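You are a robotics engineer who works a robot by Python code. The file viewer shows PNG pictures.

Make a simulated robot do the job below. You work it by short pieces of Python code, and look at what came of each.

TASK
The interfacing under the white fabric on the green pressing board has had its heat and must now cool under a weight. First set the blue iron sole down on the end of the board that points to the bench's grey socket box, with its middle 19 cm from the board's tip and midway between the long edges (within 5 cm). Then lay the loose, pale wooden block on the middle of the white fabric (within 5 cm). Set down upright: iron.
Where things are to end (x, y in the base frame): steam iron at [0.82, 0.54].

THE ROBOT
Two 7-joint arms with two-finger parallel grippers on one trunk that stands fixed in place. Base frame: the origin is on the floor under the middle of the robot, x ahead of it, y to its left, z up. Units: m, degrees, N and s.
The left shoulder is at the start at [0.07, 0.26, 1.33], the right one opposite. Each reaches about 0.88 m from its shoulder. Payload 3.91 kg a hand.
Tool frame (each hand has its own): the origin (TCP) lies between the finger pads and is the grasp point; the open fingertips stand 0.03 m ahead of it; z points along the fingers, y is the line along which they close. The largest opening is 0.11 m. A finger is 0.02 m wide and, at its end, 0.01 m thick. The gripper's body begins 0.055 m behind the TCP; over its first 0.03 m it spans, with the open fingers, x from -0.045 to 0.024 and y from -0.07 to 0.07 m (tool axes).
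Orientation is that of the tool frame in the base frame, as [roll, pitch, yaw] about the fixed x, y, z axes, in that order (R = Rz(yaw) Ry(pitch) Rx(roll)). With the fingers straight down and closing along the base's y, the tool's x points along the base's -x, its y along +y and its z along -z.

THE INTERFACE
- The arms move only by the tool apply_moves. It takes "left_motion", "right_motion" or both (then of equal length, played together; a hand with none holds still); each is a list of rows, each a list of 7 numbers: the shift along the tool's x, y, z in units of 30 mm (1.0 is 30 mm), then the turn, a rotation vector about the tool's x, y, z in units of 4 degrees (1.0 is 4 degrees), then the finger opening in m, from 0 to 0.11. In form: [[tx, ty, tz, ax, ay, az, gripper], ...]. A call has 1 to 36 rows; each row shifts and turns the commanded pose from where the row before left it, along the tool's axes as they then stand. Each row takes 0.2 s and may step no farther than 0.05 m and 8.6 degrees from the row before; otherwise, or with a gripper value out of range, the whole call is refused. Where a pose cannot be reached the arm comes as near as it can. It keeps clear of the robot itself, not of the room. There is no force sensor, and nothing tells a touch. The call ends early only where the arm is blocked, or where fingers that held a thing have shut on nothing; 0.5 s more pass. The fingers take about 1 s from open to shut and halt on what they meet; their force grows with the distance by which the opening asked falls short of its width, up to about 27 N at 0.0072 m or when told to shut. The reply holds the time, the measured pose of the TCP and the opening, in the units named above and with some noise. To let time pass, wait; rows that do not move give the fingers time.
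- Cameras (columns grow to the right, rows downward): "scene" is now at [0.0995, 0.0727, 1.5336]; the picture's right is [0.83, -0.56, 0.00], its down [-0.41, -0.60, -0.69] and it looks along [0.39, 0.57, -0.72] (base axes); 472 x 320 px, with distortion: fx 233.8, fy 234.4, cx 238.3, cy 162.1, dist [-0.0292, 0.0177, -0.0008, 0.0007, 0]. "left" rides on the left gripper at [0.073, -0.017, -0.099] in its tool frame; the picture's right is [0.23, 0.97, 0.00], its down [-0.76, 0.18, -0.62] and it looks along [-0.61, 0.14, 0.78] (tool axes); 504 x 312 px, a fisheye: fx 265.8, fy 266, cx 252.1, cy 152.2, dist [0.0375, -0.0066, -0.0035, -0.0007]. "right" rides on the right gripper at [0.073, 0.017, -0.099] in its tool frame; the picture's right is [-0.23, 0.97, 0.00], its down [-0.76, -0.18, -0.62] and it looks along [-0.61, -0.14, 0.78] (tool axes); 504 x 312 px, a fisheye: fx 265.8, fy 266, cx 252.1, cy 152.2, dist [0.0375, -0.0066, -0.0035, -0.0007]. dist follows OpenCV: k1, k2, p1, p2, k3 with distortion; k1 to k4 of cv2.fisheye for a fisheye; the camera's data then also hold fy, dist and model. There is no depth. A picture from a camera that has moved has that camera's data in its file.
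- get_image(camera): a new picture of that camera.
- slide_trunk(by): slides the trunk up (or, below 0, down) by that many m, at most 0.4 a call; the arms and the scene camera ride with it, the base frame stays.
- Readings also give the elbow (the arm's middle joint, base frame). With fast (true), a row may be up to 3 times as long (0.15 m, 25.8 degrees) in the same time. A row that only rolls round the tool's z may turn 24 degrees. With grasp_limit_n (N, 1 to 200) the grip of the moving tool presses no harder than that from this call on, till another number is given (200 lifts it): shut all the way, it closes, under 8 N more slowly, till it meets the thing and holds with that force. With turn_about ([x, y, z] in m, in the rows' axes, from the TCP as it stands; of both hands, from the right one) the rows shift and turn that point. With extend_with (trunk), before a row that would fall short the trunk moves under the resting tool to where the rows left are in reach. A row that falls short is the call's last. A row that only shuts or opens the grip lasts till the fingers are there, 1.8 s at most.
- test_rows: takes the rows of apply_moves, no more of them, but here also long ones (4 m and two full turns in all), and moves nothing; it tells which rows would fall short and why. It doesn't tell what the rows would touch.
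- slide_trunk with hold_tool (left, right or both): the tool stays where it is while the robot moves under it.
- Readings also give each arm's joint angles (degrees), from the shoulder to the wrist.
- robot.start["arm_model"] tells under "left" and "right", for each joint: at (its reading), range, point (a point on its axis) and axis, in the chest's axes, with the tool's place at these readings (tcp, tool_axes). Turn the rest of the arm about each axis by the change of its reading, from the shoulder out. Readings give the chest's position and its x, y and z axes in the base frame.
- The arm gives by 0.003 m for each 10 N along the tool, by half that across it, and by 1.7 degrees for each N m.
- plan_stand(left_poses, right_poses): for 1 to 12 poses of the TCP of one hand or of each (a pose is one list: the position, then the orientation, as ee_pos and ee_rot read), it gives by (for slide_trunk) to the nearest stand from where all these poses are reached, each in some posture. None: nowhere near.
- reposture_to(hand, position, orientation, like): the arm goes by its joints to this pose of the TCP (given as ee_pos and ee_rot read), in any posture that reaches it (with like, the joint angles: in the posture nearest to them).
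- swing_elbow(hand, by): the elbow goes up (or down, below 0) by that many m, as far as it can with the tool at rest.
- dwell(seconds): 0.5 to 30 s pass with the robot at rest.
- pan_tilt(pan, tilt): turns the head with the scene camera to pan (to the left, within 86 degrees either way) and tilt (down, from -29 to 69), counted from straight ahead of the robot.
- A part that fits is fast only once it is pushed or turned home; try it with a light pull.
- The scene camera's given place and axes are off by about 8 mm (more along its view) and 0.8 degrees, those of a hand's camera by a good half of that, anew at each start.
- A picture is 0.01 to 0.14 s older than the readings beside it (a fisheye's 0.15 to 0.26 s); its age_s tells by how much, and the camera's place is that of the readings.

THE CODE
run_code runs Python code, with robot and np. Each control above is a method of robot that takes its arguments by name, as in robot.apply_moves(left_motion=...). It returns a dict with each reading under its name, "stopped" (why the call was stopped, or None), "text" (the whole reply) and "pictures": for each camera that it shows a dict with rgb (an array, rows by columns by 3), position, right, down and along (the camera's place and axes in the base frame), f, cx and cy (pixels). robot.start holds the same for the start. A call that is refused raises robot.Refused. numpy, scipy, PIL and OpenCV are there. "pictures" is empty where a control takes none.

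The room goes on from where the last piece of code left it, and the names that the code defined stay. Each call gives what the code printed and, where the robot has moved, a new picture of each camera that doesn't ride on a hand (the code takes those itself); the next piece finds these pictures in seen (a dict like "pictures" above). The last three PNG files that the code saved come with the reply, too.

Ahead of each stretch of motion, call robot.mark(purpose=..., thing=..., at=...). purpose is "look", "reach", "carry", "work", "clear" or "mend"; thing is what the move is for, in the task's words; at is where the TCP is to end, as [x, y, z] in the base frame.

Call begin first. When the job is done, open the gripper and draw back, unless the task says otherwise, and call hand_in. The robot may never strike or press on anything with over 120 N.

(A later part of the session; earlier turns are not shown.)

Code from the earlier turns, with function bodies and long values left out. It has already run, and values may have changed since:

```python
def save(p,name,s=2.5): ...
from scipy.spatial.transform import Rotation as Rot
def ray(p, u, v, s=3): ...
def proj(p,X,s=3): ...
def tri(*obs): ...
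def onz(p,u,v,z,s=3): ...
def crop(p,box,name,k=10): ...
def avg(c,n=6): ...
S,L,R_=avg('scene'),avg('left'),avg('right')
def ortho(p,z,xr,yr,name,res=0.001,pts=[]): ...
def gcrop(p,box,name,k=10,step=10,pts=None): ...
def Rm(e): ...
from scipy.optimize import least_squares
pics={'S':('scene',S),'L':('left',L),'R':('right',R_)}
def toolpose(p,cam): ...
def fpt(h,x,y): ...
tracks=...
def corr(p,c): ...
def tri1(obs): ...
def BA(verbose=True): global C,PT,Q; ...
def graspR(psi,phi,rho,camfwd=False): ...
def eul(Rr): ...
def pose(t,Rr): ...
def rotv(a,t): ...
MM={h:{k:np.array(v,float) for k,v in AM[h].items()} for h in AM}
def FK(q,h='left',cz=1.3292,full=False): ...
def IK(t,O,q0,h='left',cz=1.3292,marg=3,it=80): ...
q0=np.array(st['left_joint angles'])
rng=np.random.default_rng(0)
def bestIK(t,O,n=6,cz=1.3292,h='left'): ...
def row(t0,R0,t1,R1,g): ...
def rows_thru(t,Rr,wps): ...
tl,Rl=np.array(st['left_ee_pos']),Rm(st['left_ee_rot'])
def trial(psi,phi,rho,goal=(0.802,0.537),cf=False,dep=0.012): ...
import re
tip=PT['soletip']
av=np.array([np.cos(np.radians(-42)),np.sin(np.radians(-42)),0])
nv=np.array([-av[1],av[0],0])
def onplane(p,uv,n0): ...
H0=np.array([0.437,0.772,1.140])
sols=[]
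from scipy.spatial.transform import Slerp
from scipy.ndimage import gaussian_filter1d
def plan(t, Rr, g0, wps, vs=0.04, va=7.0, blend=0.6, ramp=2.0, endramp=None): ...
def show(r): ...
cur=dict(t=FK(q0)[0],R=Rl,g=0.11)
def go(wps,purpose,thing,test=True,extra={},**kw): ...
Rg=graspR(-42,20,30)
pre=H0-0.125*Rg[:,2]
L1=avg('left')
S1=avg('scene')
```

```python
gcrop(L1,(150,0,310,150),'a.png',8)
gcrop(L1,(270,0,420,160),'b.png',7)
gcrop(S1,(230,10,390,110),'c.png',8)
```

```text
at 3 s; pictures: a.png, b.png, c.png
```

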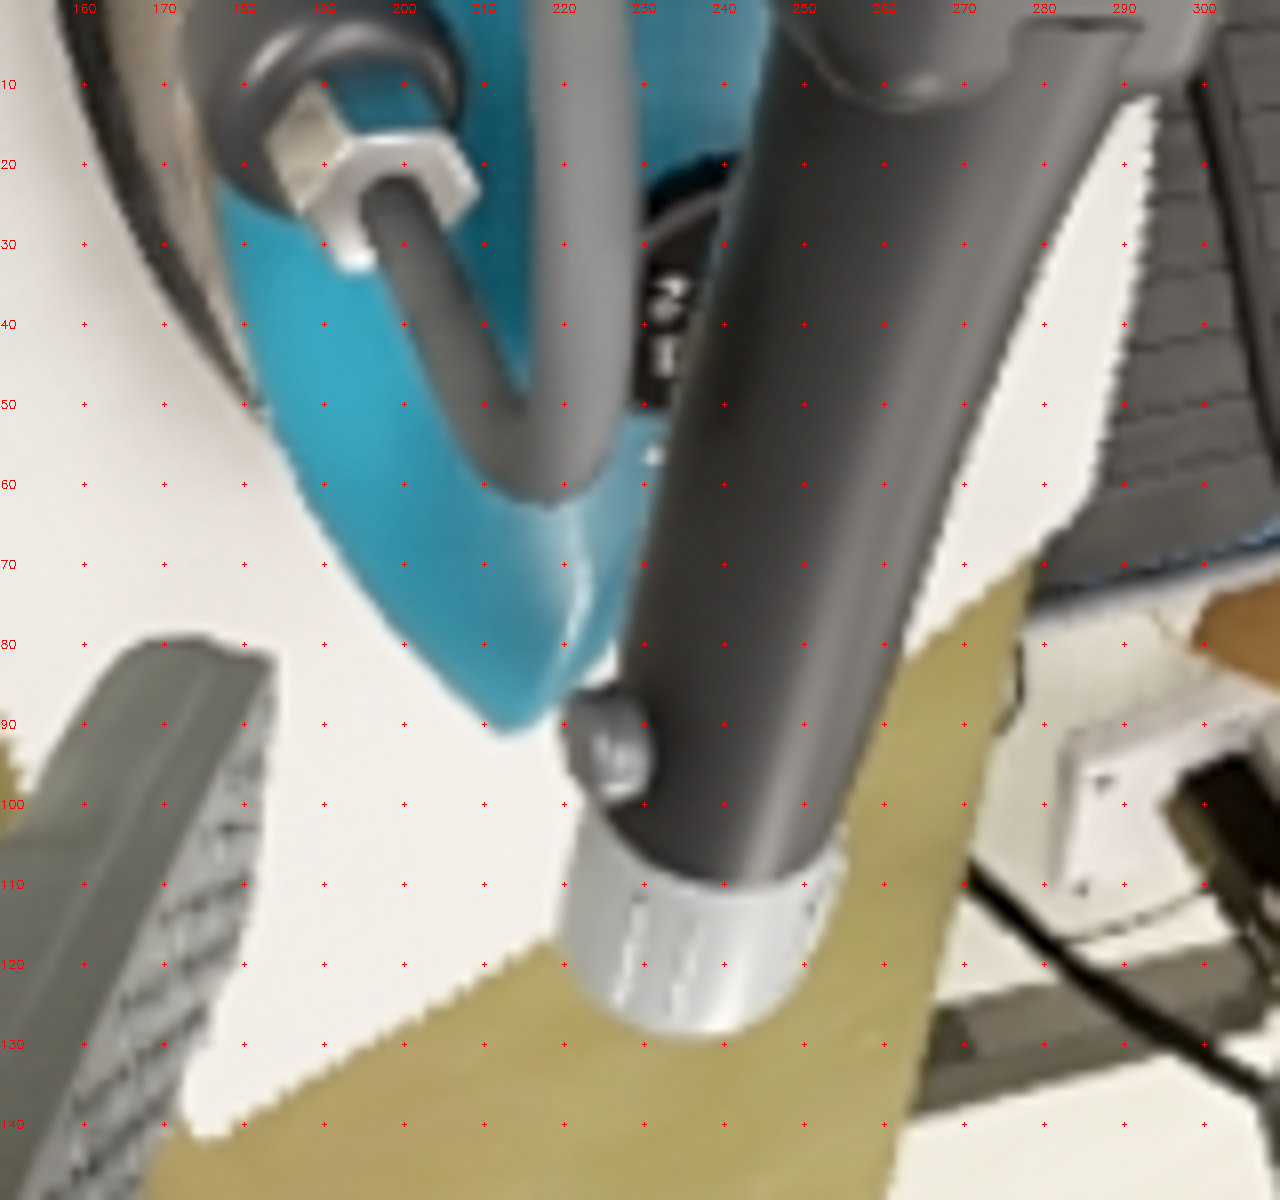

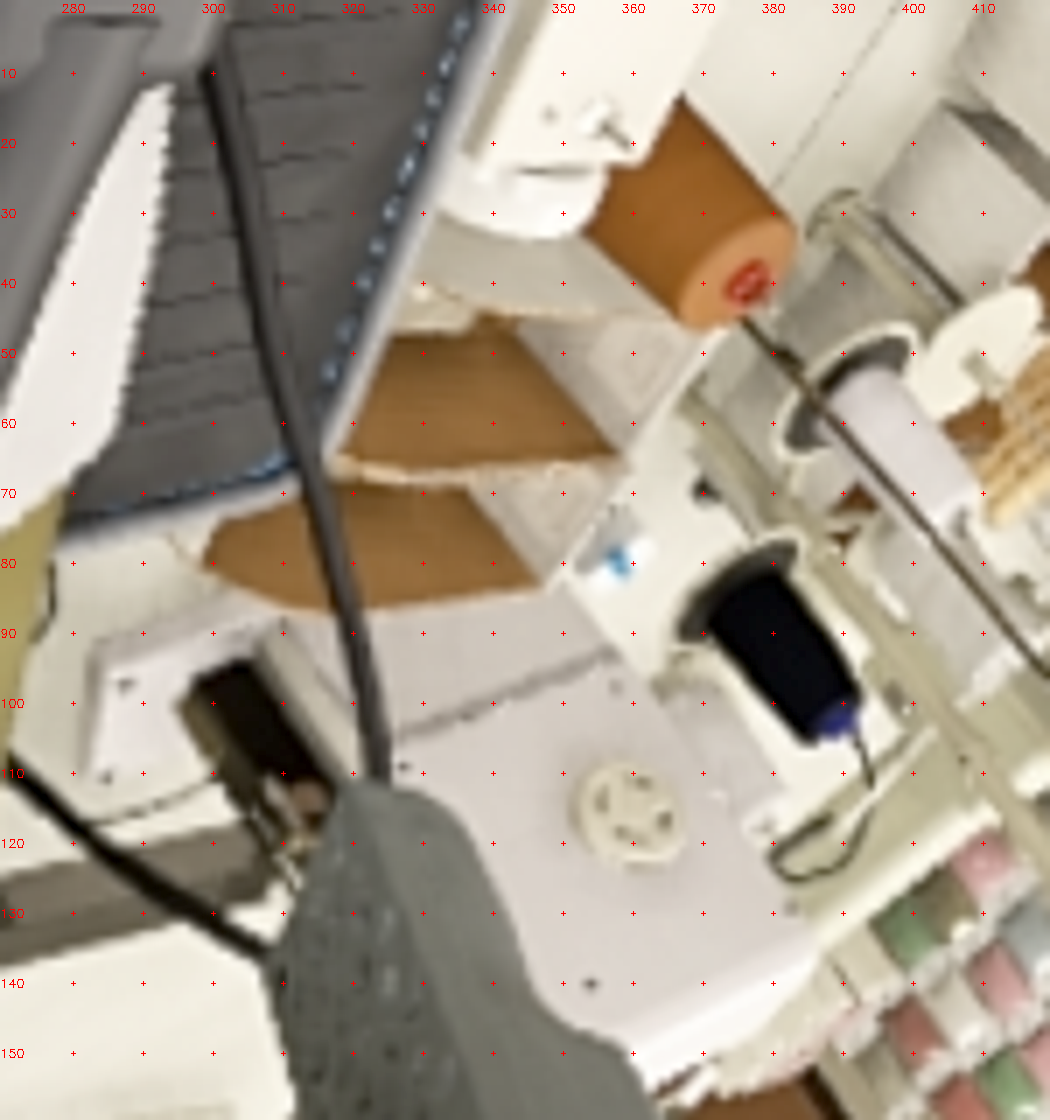

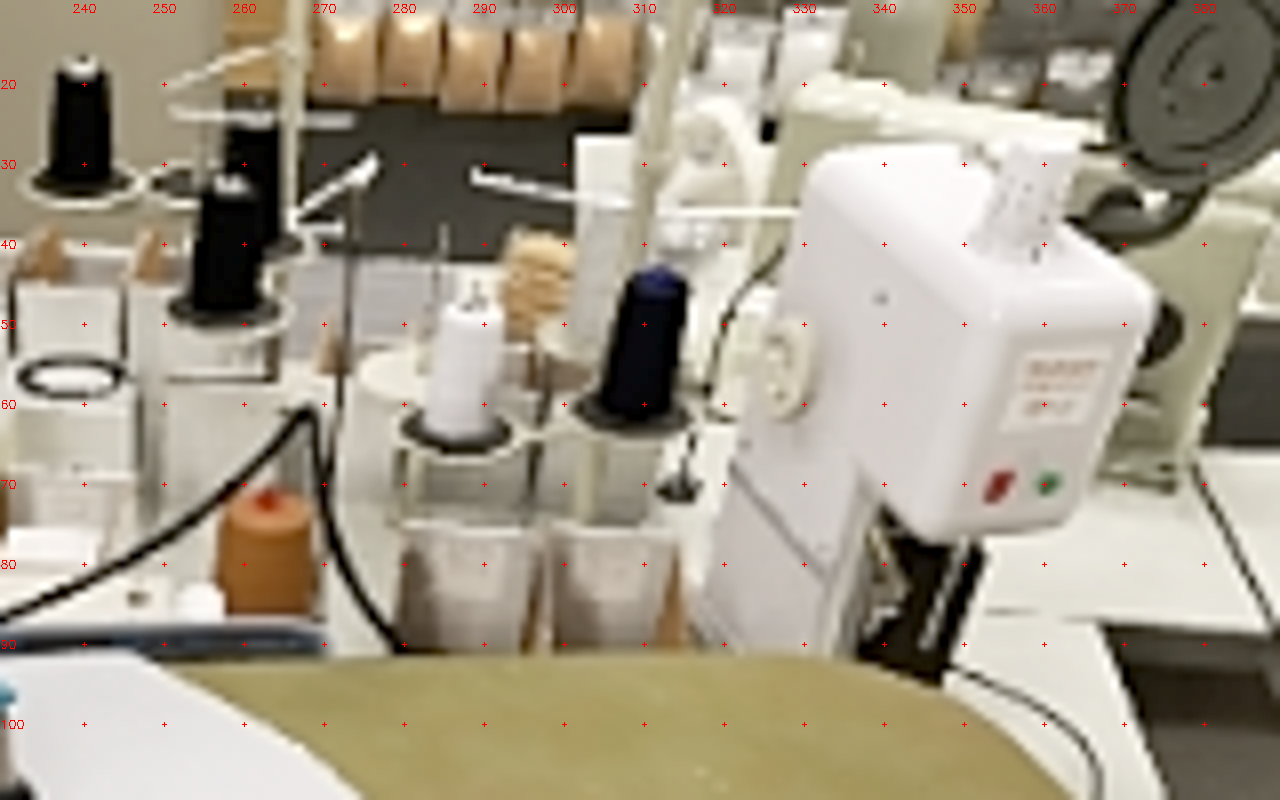

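```python
pics['L1']=('left',L1)
tracks['fab_nr']['L1']=(173.7,142.3)
tracks['bluetip']['L1']=(212.7,91.5)
tracks['button']['L1']=(224.7,93)
tracks['nut']['L1']=(198.3,24.3); tracks['nut']['S']=(194,90.5)
tracks['redtop']={'S':(262.8,71.5),'L1':(376.6,40)}
tracks['bluetop']={'S':(312,44),'L1':(389.7,102.7)}
tracks['screwm']={'S':(339.7,46.6),'L1':(353.9,140.1)}
tracks['wheel']={'S':(326.7,55.7),'L1':(359.3,115.8)}
tracks['fab_fr']={'S':(246.3,91.3),'L1':(286,62.5)}
tracks.pop('captop',None)
BA()
print('cord peak',tri1([(Q['S'],(268,60.5)),(Q['L1'],(328,146))]))
# handle as a cylinder from outlines
sil={'S':[(200,76.1),(205,76.3),(212,76.5),(200,84.4),(205,84.7),(214,85)],
'L':[(452,130.3),(475,115.8),(485,109.8),(460,149),(470,143.3),(480,137.3),(490,131.2),(500,125)],
'L1':[(226.7,82),(229,70),(233.7,50),(239.5,30),(255.8,100),(262.5,80),(270,55),(275.7,40)]}
def hres(x):
    c=np.array([0.437,x[0],x[1]]);d=np.array([np.cos(x[2]),np.sin(x[2]),x[4]]);r=[]
    for k in sil:
        for u,v in sil[k]:
            o,e=ray(Q[k],u,v,1);m=np.cross(e,d);m/=np.linalg.norm(m)
            r.append((abs((c-o)@m)-x[3])/np.linalg.norm(c-o)*260)
    return np.array(r)
s=least_squares(hres,[0.772,1.14,np.radians(-42),0.015,0]);print(s.x,np.degrees(s.x[2]),s.fun.round(1))
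hx=s.x
```

```text
cost 13.513526122757685
scene [10.7 -0.1 -9.2] [-0.33 -0.03  0.76]
left [-0.2 -1.1 10. ] [-0.03  0.25 -0.13]
right [ 0.3  0.1 -0.8] [-0.09  0.09 -0.36]
screw1 [0.5519 0.6105 0.8578] {'S': [-0.0, 0.3], 'L': [0.0, -0.1], 'R': [0.2, 0.2]}
screw2 [0.7506 0.4766 0.8581] {'S': [0.0, 0.2], 'L': [0.0, -0.1], 'R': [0.1, 0.2]}
fab_nr [0.6388 0.5415 1.0203] {'S': [-0.1, -0.2], 'L': [-0.4, -0.1], 'R': [-0.0, -0.8], 'L1': [0.8, 0.1]}
benchc [ 0.7495 -0.1054  0.8402] {'S': [-0.2, 0.2], 'L': [-0.1, -0.0], 'R': [0.1, 0.3]}
boxb [0.7406 0.0325 0.8424] {'S': [-0.3, -0.1], 'L': [-0.0, 0.4], 'R': [-0.4, -0.2]}
soletip [0.5212 0.6949 1.0256] {'S': [0.4, 0.0], 'L': [0.1, -0.1]}
solerear [0.3256 0.7977 1.0294] {'S': [0.0, 0.0], 'L': [0.0, -0.0]}
bluetip [0.5143 0.701  1.0837] {'S': [0.0, -0.0], 'L': [0.0, 0.1], 'L1': [-0.1, -0.0]}
dial [0.4466 0.7679 1.1097] {'S': [-0.1, -0.1], 'L': [-0.1, -0.0]}
mark [0.4644 0.7494 1.1064] {'S': [0.3, 0.2], 'L': [0.1, -0.0]}
button [0.4511 0.7326 1.1454] {'S': [0.3, -0.5], 'L': [0.0, 0.0], 'L1': [-0.1, -0.1]}
valve [0.3925 0.7493 1.0993] {'S': [0.2, 0.2], 'L': [0.1, 0.0]}
nut [0.3937 0.7562 1.1197] {'S': [-0.4, 1.0], 'L': [0.1, 0.3], 'L1': [-0.0, 0.0]}
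label [0.8755 1.3862 0.8173] {'S': [-0.0, -0.0], 'L': [-0.0, -0.0]}
speck [0.4989 0.6086 0.993 ] {'S': [-0.1, 0.0], 'L': [-0.0, 0.0]}
redtop [0.9762 1.0723 0.9052] {'S': [-0.0, 0.2], 'L1': [0.1, 0.1]}
bluetop [1.3908 1.0888 0.969 ] {'S': [-0.0, -0.1], 'L1': [-0.1, -0.0]}
screwm [1.3536 0.8629 1.0283] {'S': [-0.0, 0.0], 'L1': [0.0, 0.0]}
wheel [1.3663 0.9409 0.9496] {'S': [0.0, -0.1], 'L1': [-0.1, -0.1]}
fab_fr [0.6532 0.7967 1.016 ] {'S': [0.1, -0.3], 'L1': [-0.1, -0.1]}
[('L', [-0.3, -1.2]), ('L', [-0.8, -0.1]), ('L', [0.6, -0.2]), ('L', [0.5, 0.6]), ('R', [-0.4, -0.9]), ('R', [0.1, 0.8]), ('R', [-0.1, -0.5]), ('R', [1.4, 2.1]), ('S', [0.9, 0.7]), ('S', [0.2, -0.6]), ('S', [-1.3, -1.1]), ('S', [-0.2, -0.5])]
cord peak [0.74106371 0.77189345 1.14652206]
[ 0.77480345  1.1386745  -0.77456666  0.01500157  0.05687548] -44.379400733071925 [ 0.1 -0.  -0.1 -0.7 -0.5 -0.4 -0.7 -0.3 -0.4 -1.2 -0.9 -0.7 -0.5 -0.2
  0.4  0.7  0.5 -0.5  1.   0.9 -0.2  0.3]
at 3 s; pictures: none, as the robot has not moved
```

```python
PSI0=-44.4
tip=PT['soletip'];av=np.array([np.cos(np.radians(PSI0)),np.sin(np.radians(PSI0)),0]);nv=np.array([-av[1],av[0],0]);up=np.array([0,0,1.])
def toI(X): return np.array([(tip-X)@av,(X-tip)@nv,X[2]]).round(4)
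def frI(d,n,z): 
    X=tip-d*av+n*nv;X[2]=z;return X
def dens(c,n=20):
    c=np.array(c,float);return np.concatenate([np.linspace(c[i],c[i+1],n,endpoint=False) for i in range(len(c)-1)]+[c[-1:]])
def gap2(k1,a,k2,b):
    o1,d1=ray(Q[k1],*a,1);o2,d2=ray(Q[k2],*b,1);m=np.cross(d1,d2);return abs((o1-o2)@m)/np.linalg.norm(m)
cs=dens([(194,92),(193.6,88),(192.5,83),(190.5,80),(188,78.3),(184,77.5),(180,80),(177,88),(176,96)],8)
for uv in [(198.3,24.3),(204,37),(210,51),(214,57),(219,57),(222,48),(222.8,35),(222.8,20),(222,2)]:
    g=[gap2('L1',uv,'S',b) for b in cs];b=cs[np.argmin(g)]
    print(uv,b.round(1),toI(tri1([(Q['L1'],uv),(Q['S'],b)])),round(min(g),4))
print('housing corners')
for uv in [(264,12.5),(277,3),(292,2),(298,9)]:
    print(uv,[toI(onz(Q['L1'],*uv,z,1)) for z in (1.15,1.16)])
def hres(x):
    r=[]
    for k in sil:
        for u,v in sil[k]:
            o,e=ray(Q[k],u,v,1);c=frI(0.11,x[0],x[1]);d=av+x[2]*up+x[6]*nv;m=np.cross(e,d);m/=np.linalg.norm(m)
            s_=np.linalg.lstsq(np.stack([e,-d],1),c-o,rcond=None)[0][1]
            rad=np.hypot(x[3]*(m@nv),x[4]*m[2])+x[5]*s_
            r.append((abs((c-o)@m)-rad)/np.linalg.norm(c-o)*260)
    return np.array(r+[x[6]/0.01])
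s=least_squares(hres,[0,1.14,0,0.015,0.015,0,0]);print(s.x.round(4),s.fun.round(1))
```

```text
(198.3, 24.3) [194.  92.] [ 0.1329 -0.0447  1.1178] 0.0005
(204, 37) [193.5  87.4] [ 0.1324 -0.0453  1.1352] 0.0007
(210, 51) [184.5  77.6] [ 0.1528 -0.0581  1.1758] 0.0003
(214, 57) [190.5  80. ] [ 0.1371 -0.0488  1.1638] 0.0002
(219, 57) [188.   78.3] [ 0.1438 -0.0498  1.1708] 0.0017
(222, 48) [187.   78.1] [ 0.1487 -0.0475  1.1692] 0.0001
(222.8, 35) [183.5  77.8] [ 0.1599 -0.0497  1.1706] 0.0003
(222.8, 20) [193.6  88. ] [ 0.139  -0.0272  1.123 ] 0.0006
(222, 2) [194.  92.] [ 0.1431 -0.0204  1.1025] 0.0008
housing corners
(264, 12.5) [array([ 0.1618, -0.0115,  1.15  ]), array([ 0.1681, -0.0188,  1.16  ])]
(277, 3) [array([ 0.1699, -0.0037,  1.15  ]), array([ 0.1756, -0.0116,  1.16  ])]
(292, 2) [array([0.1714, 0.0086, 1.15  ]), array([ 1.769e-01, -2.000e-04,  1.160e+00])]
(298, 9) [array([0.1657, 0.0165, 1.15  ]), array([0.1717, 0.0071, 1.16  ])]
[-1.2000e-03  1.1388e+00  5.3400e-02  1.6700e-02  1.2300e-02  6.3000e-03
  6.0000e-04] [ 0.6  0.4  0.3 -0.2 -0.1 -0.  -0.4  0.3  0.3 -0.8 -0.5 -0.2  0.   0.4
 -0.1  0.3  0.3 -0.5  0.4  0.4 -0.5 -0.   0.1]
at 3 s; pictures: none, as the robot has not moved
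```

```python
for uv in [(146.3,74.8),(133,72.7),(126,76),(108,97),(95,98),(43,159),(73,178)]:
    o,d=ray(Q['L'],*uv,1);o=Rl.T@(o-tl);d=Rl.T@d;print(uv,(o+d*(0.01-o[0])/d[0]).round(4))
def boxd(Pt,lo,hi):
    lo,hi=np.array(lo),np.array(hi);q=np.maximum(lo-Pt,Pt-hi)
    return np.linalg.norm(np.maximum(q,0),axis=1)+np.minimum(q.max(1),0)
ang=np.linspace(0,2*np.pi,24,endpoint=False)
OB={'hose':(dens([(.133,-.045,1.12),(.1325,-.046,1.14),(.134,-.047,1.155),(.138,-.048,1.164),(.148,-.048,1.17),(.16,-.049,1.171),(.175,-.048,1.162),(.192,-.046,1.131)],5),0.003),
'nut':([(.1335+.009*np.cos(t),-.045+.009*np.sin(t),1.12) for t in ang]+[(.1335+.013*np.cos(t),-.045+.013*np.sin(t),1.105) for t in ang],0),
'button':([(.0765+.0055*np.cos(t),n,1.144+.0055*np.sin(t)) for t in ang for n in(-.016,-.024)],0),
'dial':([(.104+r*np.cos(t),r*np.sin(t),1.11) for t in ang for r in (.005,.011,.016)],0),
'house':([(d,n,np.interp(d,[.16,.19,.225],[1.152,1.163,1.163])) for d in np.linspace(.16,.225,12) for n in np.linspace(-.02,.02,5)],0)}
OB={k:(np.array([frI(*p) for p in v[0]]),v[1]) for k,v in OB.items()}
def clear(t,Rr,g):
    out={}
    for k,(X,r) in OB.items():
        Pt=(X-t)@Rr;Pa=Pt.copy();Pa[:,1]=np.abs(Pa[:,1])
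        ds={'tip':boxd(Pa,(-.01,g/2,0),(.01,g/2+.0095,.03)),'fin':boxd(Pa,(-.0105,g/2,-.055),(.0105,g/2+.017,.003)),
        'body':boxd(Pt,(-.045,-.07,-.1),(.024,.07,-.055)),'cam':np.linalg.norm(Pt-[.078,-.017,-.104],axis=1)-.028}
        b=min(ds,key=lambda n:ds[n].min());out[k]=(b,round((ds[b].min()-r)*1000,1))
    return out
def hpt(d): return frI(d,-0.0012,1.1388+0.053*(0.11-d))
for phi,rho in [(0,45),(10,35),(15,30),(20,30),(20,25),(25,20),(30,15),(30,10)]:
  for dg in (0.105,0.112,0.12):
    Rr=graspR(PSI0,phi,rho);t=hpt(dg)-0.014*Rr[:,2]
    print(phi,rho,dg,'open',clear(t,Rr,0.044),'shut',clear(t,Rr,0.03)['hose'])
```

```text
(146.3, 74.8) [ 0.01   -0.0552  0.0297]
(133, 72.7) [ 0.01   -0.0625  0.0298]
(126, 76) [ 0.01   -0.0643  0.0249]
(108, 97) [ 0.01   -0.0635  0.0028]
(95, 98) [ 0.01   -0.0686  0.0004]
(43, 159) [ 0.01   -0.0683 -0.0391]
(73, 178) [ 0.01   -0.0542 -0.0436]
0 45 0.105 open {'hose': ('fin', np.float64(14.0)), 'nut': ('fin', np.float64(10.1)), 'button': ('fin', np.float64(15.2)), 'dial': ('tip', np.float64(-2.4)), 'house': ('tip', np.float64(45.0))} shut ('fin', np.float64(14.0))
0 45 0.112 open {'hose': ('fin', np.float64(7.0)), 'nut': ('fin', np.float64(3.8)), 'button': ('fin', np.float64(21.5)), 'dial': ('tip', np.float64(-2.9)), 'house': ('tip', np.float64(38.0))} shut ('fin', np.float64(7.0))
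0 45 0.12 open {'hose': ('fin', np.float64(-1.0)), 'nut': ('fin', np.float64(-0.6)), 'button': ('fin', np.float64(29.1)), 'dial': ('tip', np.float64(-3.2)), 'house': ('tip', np.float64(30.0))} shut ('fin', np.float64(-1.0))
10 35 0.105 open {'hose': ('fin', np.float64(8.2)), 'nut': ('fin', np.float64(9.6)), 'button': ('fin', np.float64(16.0)), 'dial': ('tip', np.float64(-1.2)), 'house': ('fin', np.float64(42.3))} shut ('fin', np.float64(8.2))
10 35 0.112 open {'hose': ('fin', np.float64(1.3)), 'nut': ('fin', np.float64(4.5)), 'button': ('fin', np.float64(22.7)), 'dial': ('tip', np.float64(-0.2)), 'house': ('fin', np.float64(35.9))} shut ('fin', np.float64(1.3))
10 35 0.12 open {'hose': ('fin', np.float64(-6.7)), 'nut': ('fin', np.float64(4.0)), 'button': ('fin', np.float64(30.6)), 'dial': ('tip', np.float64(0.8)), 'house': ('fin', np.float64(28.5))} shut ('fin', np.float64(-6.7))
15 30 0.105 open {'hose': ('fin', np.float64(5.0)), 'nut': ('fin', np.float64(10.1)), 'button': ('fin', np.float64(16.4)), 'dial': ('tip', np.float64(0.6)), 'house': ('cam', np.float64(37.0))} shut ('fin', np.float64(5.0))
15 30 0.112 open {'hose': ('fin', np.float64(-1.8)), 'nut': ('fin', np.float64(6.3)), 'button': ('fin', np.float64(23.3)), 'dial': ('tip', np.float64(1.9)), 'house': ('fin', np.float64(32.9))} shut ('fin', np.float64(-1.8))
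15 30 0.12 open {'hose': ('fin', np.float64(-9.7)), 'nut': ('fin', np.float64(6.4)), 'button': ('tip', np.float64(31.1)), 'dial': ('tip', np.float64(3.6)), 'house': ('fin', np.float64(25.9))} shut ('fin', np.float64(-7.3))
20 30 0.105 open {'hose': ('fin', np.float64(1.2)), 'nut': ('fin', np.float64(9.2)), 'button': ('tip', np.float64(17.2)), 'dial': ('tip', np.float64(-0.1)), 'house': ('cam', np.float64(27.5))} shut ('fin', np.float64(1.2))
20 30 0.112 open {'hose': ('fin', np.float64(-5.5)), 'nut': ('fin', np.float64(5.3)), 'button': ('tip', np.float64(23.8)), 'dial': ('tip', np.float64(1.4)), 'house': ('cam', np.float64(27.3))} shut ('fin', np.float64(-4.9))
20 30 0.12 open {'hose': ('fin', np.float64(-11.4)), 'nut': ('fin', np.float64(5.2)), 'button': ('tip', np.float64(31.4)), 'dial': ('tip', np.float64(3.8)), 'house': ('fin', np.float64(23.5))} shut ('fin', np.float64(-8.5))
20 25 0.105 open {'hose': ('fin', np.float64(2.2)), 'nut': ('fin', np.float64(11.2)), 'button': ('tip', np.float64(16.4)), 'dial': ('tip', np.float64(2.0)), 'house': ('cam', np.float64(27.5))} shut ('fin', np.float64(2.8))
20 25 0.112 open {'hose': ('fin', np.float64(-4.5)), 'nut': ('fin', np.float64(8.4)), 'button': ('tip', np.float64(23.1)), 'dial': ('tip', np.float64(3.4)), 'house': ('cam', np.float64(27.2))} shut ('fin', np.float64(-3.3))
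20 25 0.12 open {'hose': ('fin', np.float64(-10.5)), 'nut': ('tip', np.float64(8.1)), 'button': ('tip', np.float64(30.7)), 'dial': ('tip', np.float64(5.7)), 'house': ('fin', np.float64(22.8))} shut ('fin', np.float64(-5.3))
25 20 0.105 open {'hose': ('fin', np.float64(-0.3)), 'nut': ('fin', np.float64(12.6)), 'button': ('tip', np.float64(15.7)), 'dial': ('tip', np.float64(3.8)), 'house': ('cam', np.float64(17.7))} shut ('fin', np.float64(1.4))
25 20 0.112 open {'hose': ('fin', np.float64(-6.7)), 'nut': ('fin', np.float64(10.6)), 'button': ('tip', np.float64(22.2)), 'dial': ('tip', np.float64(4.5)), 'house': ('cam', np.float64(18.0))} shut ('fin', np.float64(-0.9))
25 20 0.12 open {'hose': ('fin', np.float64(-8.5)), 'nut': ('tip', np.float64(8.1)), 'button': ('tip', np.float64(29.6)), 'dial': ('tip', np.float64(7.5)), 'house': ('cam', np.float64(19.6))} shut ('fin', np.float64(-1.9))
30 15 0.105 open {'hose': ('fin', np.float64(-3.0)), 'nut': ('fin', np.float64(14.4)), 'button': ('tip', np.float64(14.6)), 'dial': ('tip', np.float64(5.6)), 'house': ('cam', np.float64(8.2))} shut ('body', np.float64(1.5))
30 15 0.112 open {'hose': ('fin', np.float64(-4.6)), 'nut': ('tip', np.float64(12.0)), 'button': ('tip', np.float64(20.8)), 'dial': ('tip', np.float64(6.1)), 'house': ('cam', np.float64(9.7))} shut ('fin', np.float64(2.1))
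30 15 0.12 open {'hose': ('fin', np.float64(-5.0)), 'nut': ('tip', np.float64(8.2)), 'button': ('tip', np.float64(27.9)), 'dial': ('tip', np.float64(9.1)), 'house': ('cam', np.float64(13.0))} shut ('fin', np.float64(2.0))
30 10 0.105 open {'hose': ('fin', np.float64(0.3)), 'nut': ('tip', np.float64(17.4)), 'button': ('tip', np.float64(13.6)), 'dial': ('tip', np.float64(7.8)), 'house': ('cam', np.float64(9.0))} shut ('body', np.float64(5.0))
30 10 0.112 open {'hose': ('fin', np.float64(-1.1)), 'nut': ('tip', np.float64(12.5)), 'button': ('tip', np.float64(19.9)), 'dial': ('tip', np.float64(8.5)), 'house': ('cam', np.float64(10.6))} shut ('fin', np.float64(5.7))
30 10 0.12 open {'hose': ('fin', np.float64(-1.4)), 'nut': ('tip', np.float64(8.0)), 'button': ('tip', np.float64(27.0)), 'dial': ('tip', np.float64(11.2)), 'house': ('cam', np.float64(13.7))} shut ('fin', np.float64(5.6))
at 3 s; pictures: none, as the robot has not moved
```

```python
import itertools
def cambox(p,w=0.014,h=0.014,z0=-0.026,z1=-0.002):
    return [p['position']+x*p['right']+y*p['down']+z*p['along'] for x,y,z in itertools.product((-w,w),(-h,h),(z0,z1))]
gcrop(Q['S'],(210,0,310,80),'a.png',10,pts=cambox(L))
gcrop(Q['S'],(372,70,472,170),'b.png',9,pts=cambox(R_))
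def trialB(psi,phi,rho,short=0.015,dg=0.12,dep=0.012,mid=None):
    Ra,Rb=graspR(PSI0,phi,rho),graspR(psi,phi,rho)
    A=hpt(dg)-dep*Ra[:,2];G=np.array([0.816,0.543,hpt(dg)[2]])-short*np.array([.935,.355,0])-(dg-0.11)*np.array([np.cos(np.radians(psi)),np.sin(np.radians(psi)),0])
    B=G-dep*Rb[:,2];u=np.array([0,0,0.04])
    w=[(A-0.06*Ra[:,2],Ra,.045),(A,Ra,.045),(A+u,Ra,.045)]
    if mid is not None: w.append((A+u+mid[0],graspR(mid[1],phi,rho),.045))
    w+=[(B+u,Rb,.045),(B,Rb,.045)]
    tx=robot.test_rows(left_motion=rows_thru(cur['t'],cur['R'],w))['text']
    return tx[:150],np.linalg.norm(B-0.19*Rb[:,2]-[0.0704,0.26,1.329]).round(3),IK(A,Ra,[90,75,-90,50,-60,0,30]),IK(B,Rb,[75,20,0,30,0,-60,-40])
for a in [(-15,30,8),(-15,32,10),(-15,30,12),(-15,18,28),(-25,18,28)]:
    print(a,trialB(*a))
for m in [(np.array([-.02,-.08,0]),-44),(np.array([0,-.1,0]),-15),(np.array([-.03,-.05,0]),-15)]:
    print(m,trialB(-15,30,8,mid=m)[0])
```

```text
(-15, 30, 8) ('left hand would fall short: row 4, 5 (row 4: joint 1, 2 at its end (1 is at the shoulder); short by 0.038 m and 2.0 degrees; another posture of the ar', np.float64(0.68), (array([ 113.78717805,   67.71293882, -139.72732111,   23.63231242,
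        -75.47104978,   58.55892373,    4.57296021]), np.float64(0.0001303081052432613)), (array([ 73.96935142,  21.44776325,  19.98757087,  30.15720268,
        -7.89888759, -77.53709695, -38.19675788]), np.float64(3.4449205059330297e-05)))
(-15, 32, 10) ('left hand would fall short: row 4, 5 (row 4: joint 1, 2 at its end (1 is at the shoulder); short by 0.026 m and 2.0 degrees; another posture of the ar', np.float64(0.672), (array([ 113.13276393,   70.01680723, -131.69985437,   24.00362141,
        -77.68943618,   53.40486802,    1.25828998]), np.float64(8.354703831128522e-05)), (array([ 70.5913641 ,  20.42384671,  21.48066459,  36.67297774,
        -9.16271729, -78.09848037, -38.20351789]), np.float64(7.907360654049951e-05)))
(-15, 30, 12) ('left hand would fall short: row 4, 5 (row 4: joint 1, 2 at its end (1 is at the shoulder); short by 0.033 m and 2.0 degrees; another posture of the ar', np.float64(0.672), (array([ 113.47547498,   74.69077072, -116.24581027,   30.08809968,
        -80.99789582,   36.05439052,    0.84062361]), np.float64(4.510701451818144e-05)), (array([ 70.72601783,  20.473463  ,  17.99010819,  36.56892082,
        -7.60812778, -78.23290484, -38.18850246]), np.float64(2.0860193916696133e-05)))
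(-15, 18, 28) ('every row is in reach', np.float64(0.672), (array([ 96.61906163,  92.80661228, -85.64046051,  73.02364198,
       -67.91895775,   1.70984053,  21.07805699]), np.float64(6.329957713222427e-05)), (array([ 70.56322811,  20.32102259,  -6.70576155,  37.04842583,
         5.51205977, -78.39015186, -38.81670964]), np.float64(1.1259005570168531e-05)))
(-25, 18, 28) ('every row is in reach', np.float64(0.668), (array([ 96.61906163,  92.80661228, -85.64046051,  73.02364198,
       -67.91895775,   1.70984053,  21.07805699]), np.float64(6.329957713222427e-05)), (array([ 6.88437351e+01,  2.13689377e+01,  6.38036834e-02,  4.00855830e+01,
       -3.90167012e+00, -7.79541637e+01, -4.33635013e+01]), np.float64(2.892403221631897e-06)))
(array([-0.02, -0.08,  0.  ]), -44) left hand would fall short: row 5, 6 (row 5: joint 1, 2 at its end (1 is at the shoulder); short by 0.036 m and 2.0 degrees; another posture of the ar
(array([ 0. , -0.1,  0. ]), -15) left hand would fall short: row 5 (row 5: joint 3 at its end (1 is at the shoulder); short by 0.005 m and 0.0 degrees; another posture of the arm reac
(array([-0.03, -0.05,  0.  ]), -15) left hand would fall short: row 5 (row 5: joint 3 at its end (1 is at the shoulder); short by 0.005 m and 0.0 degrees; another posture of the arm reac
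at 3 s; pictures: scene, a.png, b.png
```

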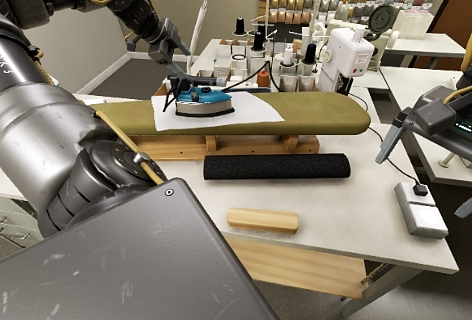

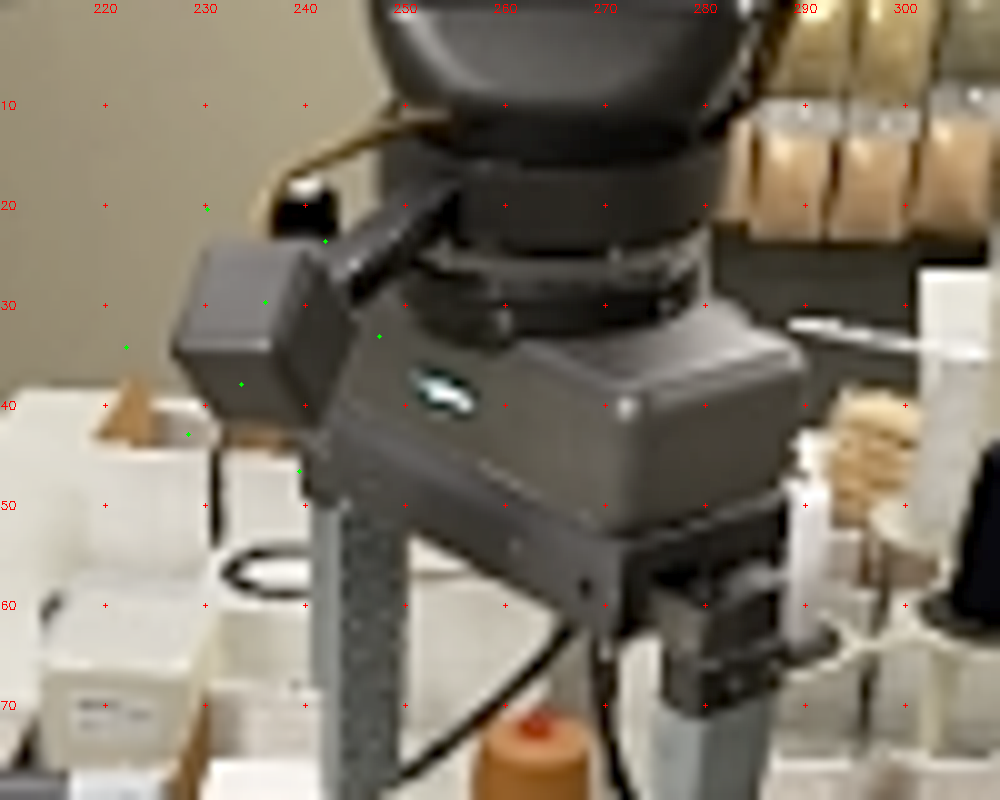

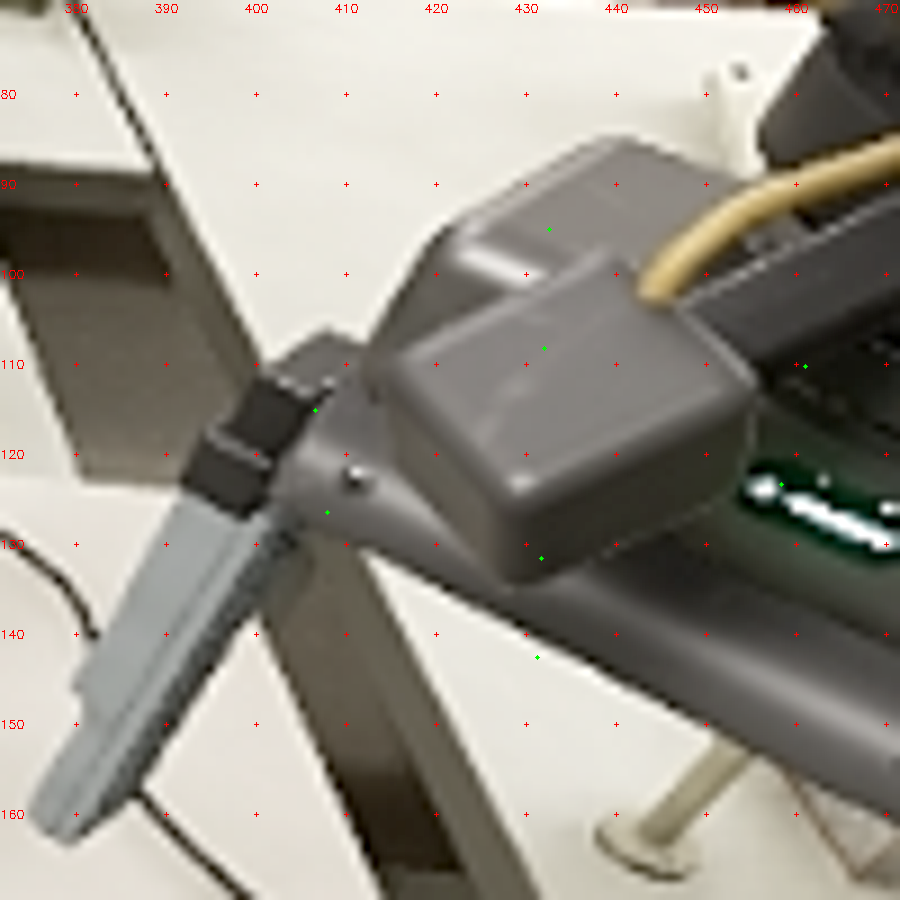

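```python
def clear(t,Rr,g):
    out={}
    for k,(X,r) in OB.items():
        Pt=(X-t)@Rr;Pa=Pt.copy();Pa[:,1]=np.abs(Pa[:,1])
        ds={'tip':boxd(Pa,(-.01,g/2,0),(.01,g/2+.0095,.03)),'fin':boxd(Pa,(-.0105,g/2,-.055),(.0105,g/2+.014,.003)),'car':boxd(Pa,(-.012,g/2,-.06),(.012,g/2+.017,-.04)),
        'body':boxd(Pt,(-.045,-.07,-.1),(.024,.07,-.055)),'cam':np.linalg.norm(Pt-[.0815,-.019,-.11],axis=1)-.021}
        b=min(ds,key=lambda n:ds[n].min());out[k]=b+' %.1f'%((ds[b].min()-r)*1000)
    return out
for phi,rho in [(28,16),(32,12),(32,15),(35,12),(35,15),(38,12),(38,15)]:
    Rr=graspR(PSI0,phi,rho);t=hpt(.12)-0.013*Rr[:,2]
    print(phi,rho,'open',clear(t+0.001*Rr[:,1],Rr,0.042),'shut',clear(t,Rr,0.03)['hose'])
    for psi in (-25,-15):
        o=[]
        for m in [None,(np.array([0.03,-.08,0]),-44),(np.array([0,-.08,0]),-44),(np.array([-.02,-.1,0]),-44),(np.array([0.03,-.08,0]),-30),(np.array([0.0,-.06,0]),-25),(np.array([0.03,-.06,0]),-15)]:
            tx,d,_,_=trialB(psi,phi,rho,mid=m,dep=.013)
            mm=re.search(r'row \d: (.*?)(\(1|;).*short by ([\d.]+)',tx)
            o.append('OK' if 'every' in tx else (mm.group(1)[:10]+' '+mm.group(3) if mm else tx))
        print('   ',psi,d,o)
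```

```text
28 16 open {'hose': 'car -3.5', 'nut': 'tip 9.9', 'button': 'tip 28.2', 'dial': 'tip 7.2', 'house': 'fin 17.2'} shut car 1.4
    -25 0.675 ['joint 1, 2 0.033', 'joint 1, 2 0.03', 'OK', 'OK', 'joint 1, 2 0.03', 'OK', 'joint 1, 2 0.034']
    -15 0.669 ['joint 1, 2 0.035', 'joint 1, 2 0.032', 'OK', 'OK', 'joint 1, 2 0.033', 'OK', 'joint 1, 2 0.037']
32 12 open {'hose': 'car -0.4', 'nut': 'tip 10.0', 'button': 'tip 26.7', 'dial': 'tip 8.3', 'house': 'fin 14.9'} shut car 4.5
    -25 0.678 ['joint 1, 2 0.03', 'joint 1, 2 0.026', 'joint 1, 2 0.025', 'OK', 'joint 1, 2 0.024', 'OK', 'OK']
    -15 0.668 ['joint 1, 2 0.024', 'joint 1, 2 0.022', 'joint 1, 2 0.021', 'OK', 'joint 1, 2 0.022', 'OK', 'OK']
32 15 open {'hose': 'car -2.7', 'nut': 'tip 10.0', 'button': 'tip 27.2', 'dial': 'tip 7.1', 'house': 'fin 14.8'} shut car 2.2
    -25 0.671 ['joint 1, 2 0.022', 'joint 1, 2 0.02', 'OK', 'OK', 'OK', 'OK', 'OK']
    -15 0.662 ['joint 1, 2 0.02', 'joint 1, 2 0.018', 'OK', 'OK', 'OK', 'OK', 'OK']
35 12 open {'hose': 'car -0.5', 'nut': 'tip 10.1', 'button': 'tip 25.9', 'dial': 'tip 7.9', 'house': 'fin 13.1'} shut car 4.5
    -25 0.673 ['joint 1, 2 0.023', 'joint 1, 2 0.02', 'joint 1, 2 0.019', 'OK', 'OK', 'OK', 'OK']
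    -15 0.662 ['joint 1, 2 0.012', 'joint 1, 2 0.011', 'joint 1, 2 0.011', 'OK', 'OK', 'OK', 'OK']
35 15 open {'hose': 'car -2.7', 'nut': 'tip 10.0', 'button': 'tip 26.4', 'dial': 'tip 6.6', 'house': 'fin 13.0'} shut car 2.1
    -25 0.667 ['joint 1, 2 0.013', 'joint 1, 2 0.012', 'OK', 'OK', 'OK', 'OK', 'OK']
    -15 0.657 ['joint 1, 2 0.009', 'joint 1, 2 0.008', 'OK', 'OK', 'OK', 'OK', 'OK']
38 12 open {'hose': 'car -0.5', 'nut': 'tip 10.1', 'button': 'tip 25.1', 'dial': 'tip 7.6', 'house': 'fin 11.3'} shut car 4.5
    -25 0.669 ['joint 1, 2 0.022', 'joint 1, 2 0.021', 'joint 1, 2 0.021', 'OK', 'OK', 'OK', 'OK']
    -15 0.657 ['joint 1, 2 0.041', 'joint 1, 2 0.005', 'OK', 'OK', 'OK', 'OK', 'OK']
38 15 open {'hose': 'car -2.7', 'nut': 'tip 10.0', 'button': 'tip 25.5', 'dial': 'tip 6.3', 'house': 'fin 11.2'} shut car 2.1
    -25 0.663 ['joint 1, 2 0.008', 'joint 1, 2 0.008', 'OK', 'OK', 'OK', 'OK', 'OK']
    -15 0.651 ['joint 1, 2 0.03', 'joint 1, 2 0.037', 'OK', 'OK', 'OK', 'OK', 'OK']
at 3 s; pictures: scene
```

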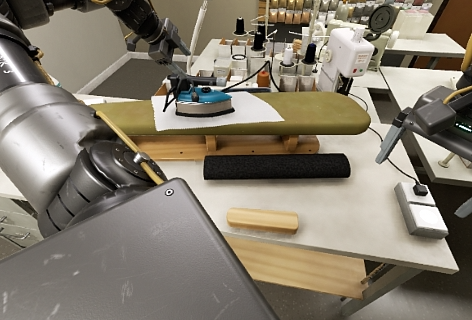

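```python
PHI,RHO,DG,DEP=35,11,0.121,0.012
Ra=graspR(PSI0,PHI,RHO);A=hpt(DG)-DEP*Ra[:,2]
ap=A+0.045*up-0.014*av-0.004*nv
wps=[(ap+0.022*up-0.008*av-0.004*nv,Ra,0.044),(ap,Ra,0.044,0.025)]
rows,pts=plan(cur['t'],cur['R'],cur['g'],wps,ramp=1)
ok=True
for t,Rr,g in pts:
    c=clear(t,Rr,g);print(toI(t),round(g,3),c);ok&=min(float(v.split()[1]) for v in c.values())>3
for s_ in np.linspace(0,1,6): print(clear(ap+(A-ap)*s_,Ra,0.042))
if ok:
    r=go(wps,'reach','blue iron',ramp=1)
    L2=avg('left');S2=avg('scene')
    Q2=corr(L2,C['left'])
    mp=[hpt(d)+0.0155*(np.cos(t)*nv+0.87*np.sin(t)*up) for d in(.062,.121) for t in ang]+list(OB['button'][0][1::2])
    gcrop(Q2,(130,0,370,230),'a.png',5,pts=mp);gcrop(corr(S2,C['scene']),(130,20,250,130),'b.png',9)
```

```text
[ 0.1538 -0.0575  1.2383] 0.067 {'hose': 'tip 31.2', 'nut': 'tip 76.9', 'button': 'tip 90.6', 'dial': 'tip 110.3', 'house': 'tip 68.0'}
[ 0.1527 -0.044   1.2315] 0.06 {'hose': 'tip 20.8', 'nut': 'tip 69.7', 'button': 'tip 80.8', 'dial': 'tip 99.7', 'house': 'tip 56.8'}
[ 0.1515 -0.0306  1.2246] 0.054 {'hose': 'tip 12.9', 'nut': 'tip 64.3', 'button': 'tip 72.0', 'dial': 'tip 89.6', 'house': 'tip 46.2'}
[ 0.1497 -0.018   1.2165] 0.048 {'hose': 'tip 9.0', 'nut': 'tip 58.9', 'button': 'tip 63.6', 'dial': 'tip 79.1', 'house': 'tip 37.1'}
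[ 0.1452 -0.0097  1.2022] 0.044 {'hose': 'tip 10.3', 'nut': 'tip 46.3', 'button': 'tip 50.5', 'dial': 'tip 63.4', 'house': 'tip 29.2'}
[ 0.1419 -0.0071  1.1929] 0.044 {'hose': 'fin 7.6', 'nut': 'tip 37.3', 'button': 'tip 42.2', 'dial': 'tip 53.2', 'house': 'tip 26.5'}
{'hose': 'fin 8.4', 'nut': 'tip 37.6', 'button': 'tip 42.2', 'dial': 'tip 53.2', 'house': 'tip 26.4'}
{'hose': 'fin 5.6', 'nut': 'tip 28.9', 'button': 'tip 35.4', 'dial': 'tip 43.8', 'house': 'tip 23.6'}
{'hose': 'fin 4.7', 'nut': 'tip 20.8', 'button': 'tip 29.8', 'dial': 'tip 34.5', 'house': 'fin 20.4'}
{'hose': 'fin 3.7', 'nut': 'tip 14.0', 'button': 'tip 26.1', 'dial': 'tip 25.3', 'house': 'fin 17.7'}
{'hose': 'fin 2.8', 'nut': 'tip 10.9', 'button': 'tip 25.0', 'dial': 'tip 16.3', 'house': 'fin 15.1'}
{'hose': 'car -0.8', 'nut': 'tip 8.8', 'button': 'tip 26.8', 'dial': 'tip 8.5', 'house': 'fin 12.7'}
{'stopped': None, 'time': 4.6, 'left_ee_pos': [0.4151, 0.7897, 1.1949], 'left_ee_rot': [166.8, 34.2, 128.2], 'left_finger_gap': 0.0439, 'left_joint angles': [-20.3, 109.0, -10.8, 51.1, -39.5, 62.1, 37.5], 'left_elbow': [0.1376, 0.6207, 1.429], "left joints allow a turn about the tool's z of": [300.0, -170.0], 'chest position': [0.0006, 0.0, 1.3297]}
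6 rows; off by [0.0002 0.0006 0.002 ] [-0.02  0.14  0.13]
at 5 s; pictures: scene, a.png, b.png
```

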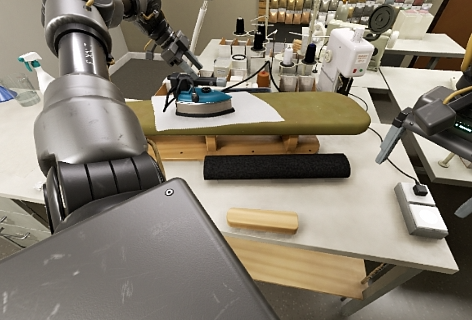

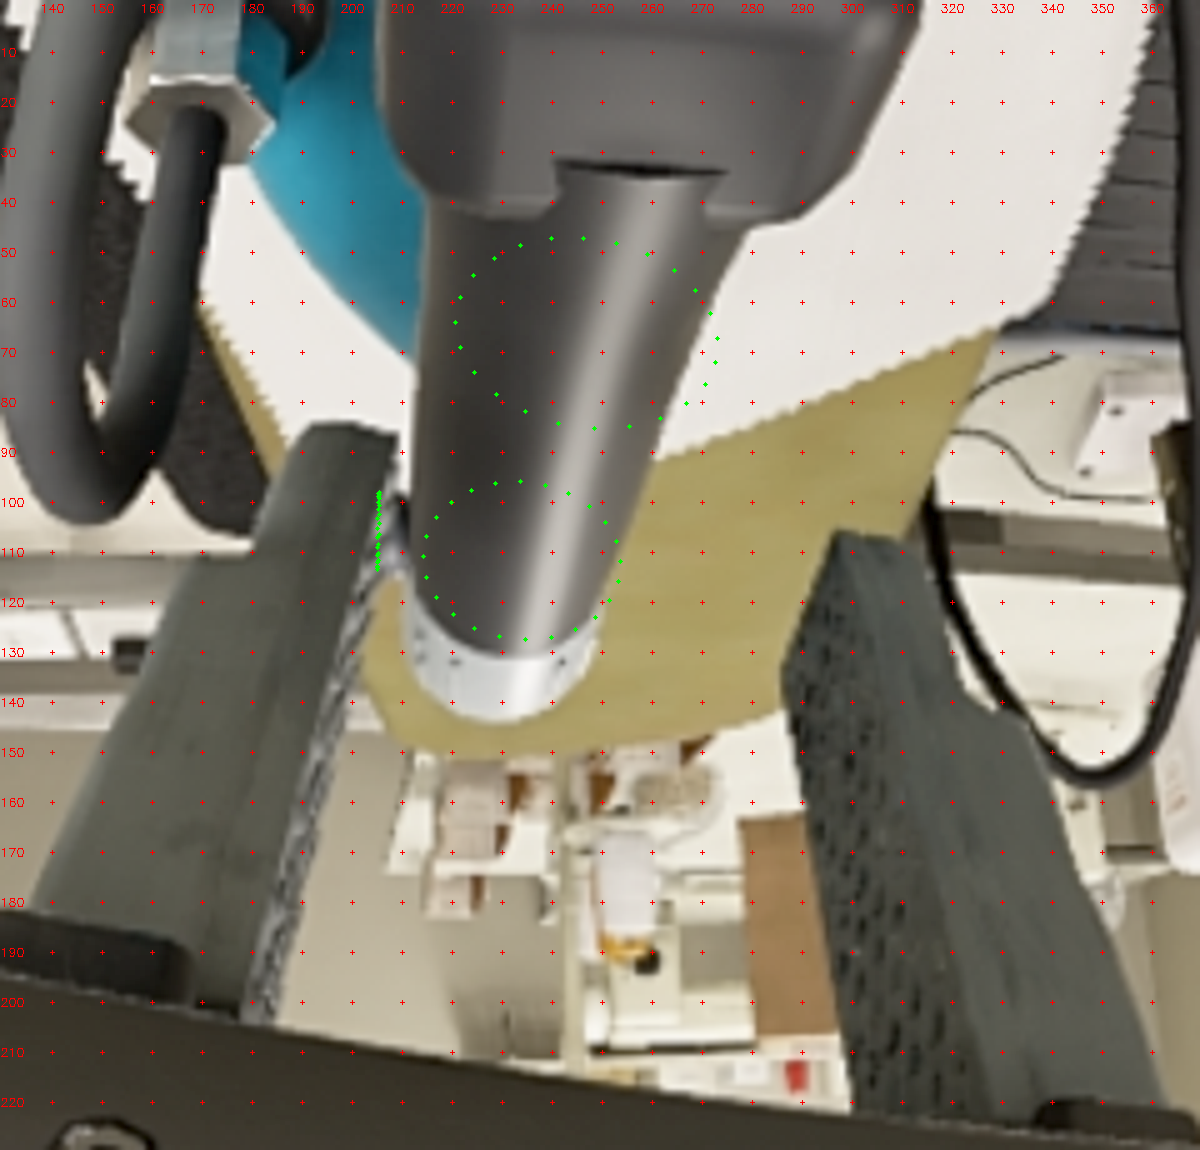

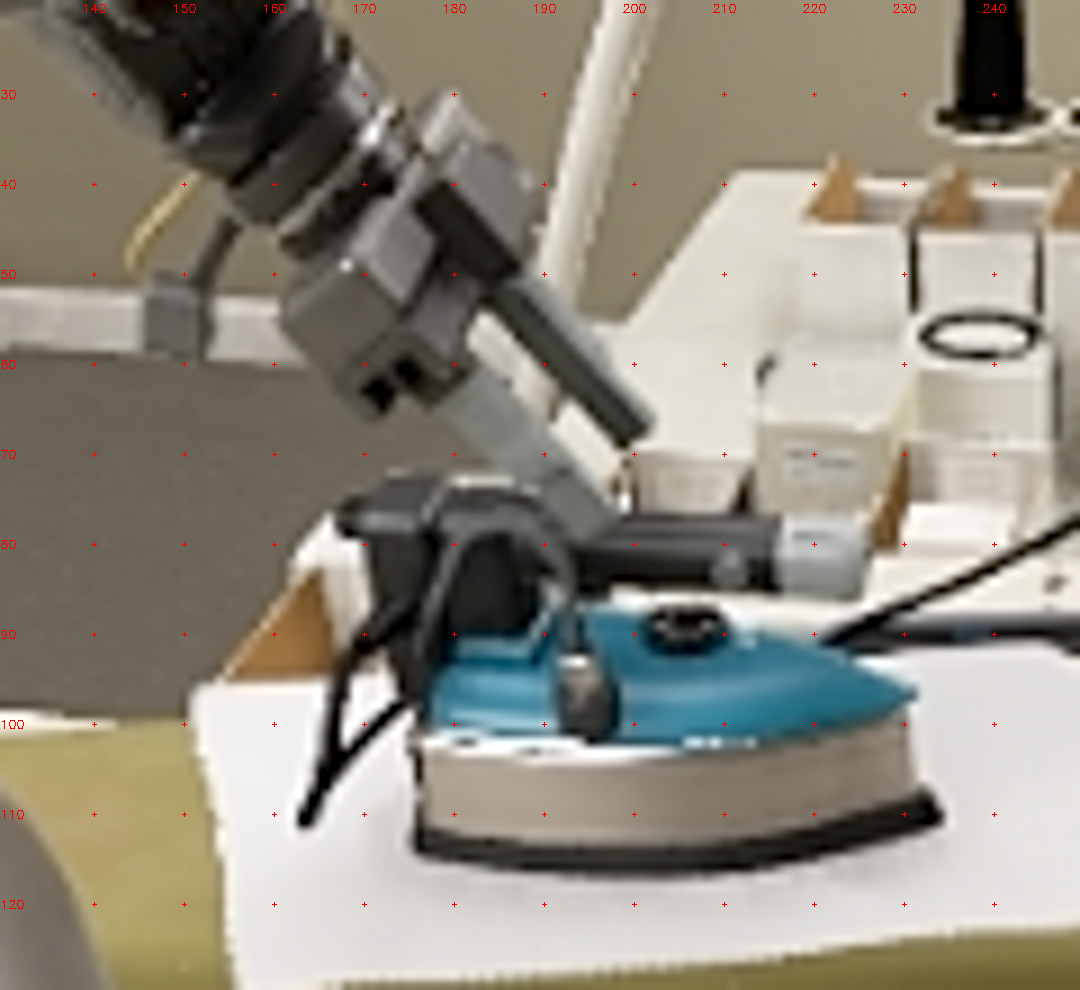

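```python
def measured(n=6):
    ps=[robot.get_image(camera='left')['pictures']['left'] for _ in range(n)]
    Ac=lambda p:np.stack([p['right'],p['down'],p['along']],1)
    M=Rl.T@Ac(L);m=Rl.T@(L['position']-tl)
    Rr=Rot.from_matrix([Ac(p)@M.T for p in ps]).mean().as_matrix()
    return np.mean([p['position'] for p in ps],0)-Rr@m,Rr
print(measured()[0],FK(r['left_joint angles'])[0],cur['t'])
print(robot.get_image(camera='left').keys())
A=hpt(DG)-0.002*nv-DEP*Ra[:,2]
def goalpose(psi,short):
    Rb=graspR(psi,PHI,RHO)
    G=np.array([0.816,0.543,hpt(DG)[2]])-short*np.array([.935,.355,0])-(DG-0.11)*np.array([np.cos(np.radians(psi)),np.sin(np.radians(psi)),0])
    return G-DEP*Rb[:,2],Rb
u=np.array([0,0,0.04])
for psi in (-25,-20,-16):
  for short in (0,0.012):
    o=[]
    for m in [(np.array([0.03,-.08,0]),-30),(np.array([0.01,-.07,0]),-25),(np.array([0.02,-.10,0]),-30),(np.array([0.0,-.09,0]),-25),(np.array([0.05,-.11,0]),-25)]:
        B,Rb=goalpose(psi,short)
        r1,p1=plan(cur['t'],cur['R'],.044,[(A,Ra,.044)],ramp=1)
        r2,p2=plan(A,Ra,.044,[(A+u,Ra,.044)],ramp=1)
        r3,p3=plan(A+u,Ra,.044,[(A+u+m[0],graspR(m[1],PHI,RHO),.044),(B+u,Rb,.044),(B,Rb,.044)],vs=0.025,va=5)
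        tx=robot.test_rows(left_motion=r1+r2+r3)['text']
        o.append('OK' if 'every' in tx else tx[25:150])
    print(psi,short,len(r1+r2+r3),o)
```

```text
[0.41467583 0.7895261  1.19406676] [0.41571051 0.78908554 1.19479593] [0.41485015 0.78908487 1.19286622]
dict_keys(['stopped', 'text', 'taken', 'pictures'])
-25 0 29 ['t: row 25, 26, 27, 28, 29 (row 25: joint 1, 2 at its end (1 is at the shoulder); short by 0.013 m and 0.0 degrees; another po', 'OK', 'OK', 'OK', 't: row 25, 26, 27, 28, 29 (row 25: joint 1, 2 at its end (1 is at the shoulder); short by 0.01 m and 0.0 degrees; another pos']
-25 0.012 28 ['t: row 25, 26, 27, 28 (row 25: joint 1, 2 at its end (1 is at the shoulder); short by 0.017 m and 0.0 degrees; another postur', 'OK', 'OK', 'OK', 't: row 25, 26, 27 (row 25: joint 1, 2 at its end (1 is at the shoulder); short by 0.012 m and 0.0 degrees; another posture of']
-20 0 29 ['t: row 26, 27, 28 (row 26: joint 1, 2 at its end (1 is at the shoulder); short by 0.022 m and 1.0 degrees; another posture of', 'OK', 'OK', 'OK', 't: row 26, 27, 28 (row 26: joint 1, 2 at its end (1 is at the shoulder); short by 0.021 m and 0.0 degrees; another posture of']
-20 0.012 28 ['t: row 25, 26, 27 (row 25: joint 1, 2 at its end (1 is at the shoulder); short by 0.007 m and 0.0 degrees; another posture of', 'OK', 'OK', 'OK', 't: row 25, 26, 27 (row 25: joint 1, 2 at its end (1 is at the shoulder); short by 0.006 m and 0.0 degrees; another posture of']
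-16 0 29 ['t: row 26, 27, 28 (row 26: joint 1, 2 at its end (1 is at the shoulder); short by 0.019 m and 1.0 degrees; another posture of', 'OK', 'OK', 'OK', 't: row 26, 27, 28 (row 26: joint 1, 2 at its end (1 is at the shoulder); short by 0.018 m and 0.0 degrees; another posture of']
-16 0.012 28 ['t: row 25, 26, 27 (row 25: joint 1, 2 at its end (1 is at the shoulder); short by 0.004 m and 0.0 degrees; another posture of', 'OK', 'OK', 'OK', 't: row 26, 27 (row 26: joint 1, 2 at its end (1 is at the shoulder); short by 0.019 m and 0.0 degrees; another posture of the']
at 5 s; pictures: scene
```

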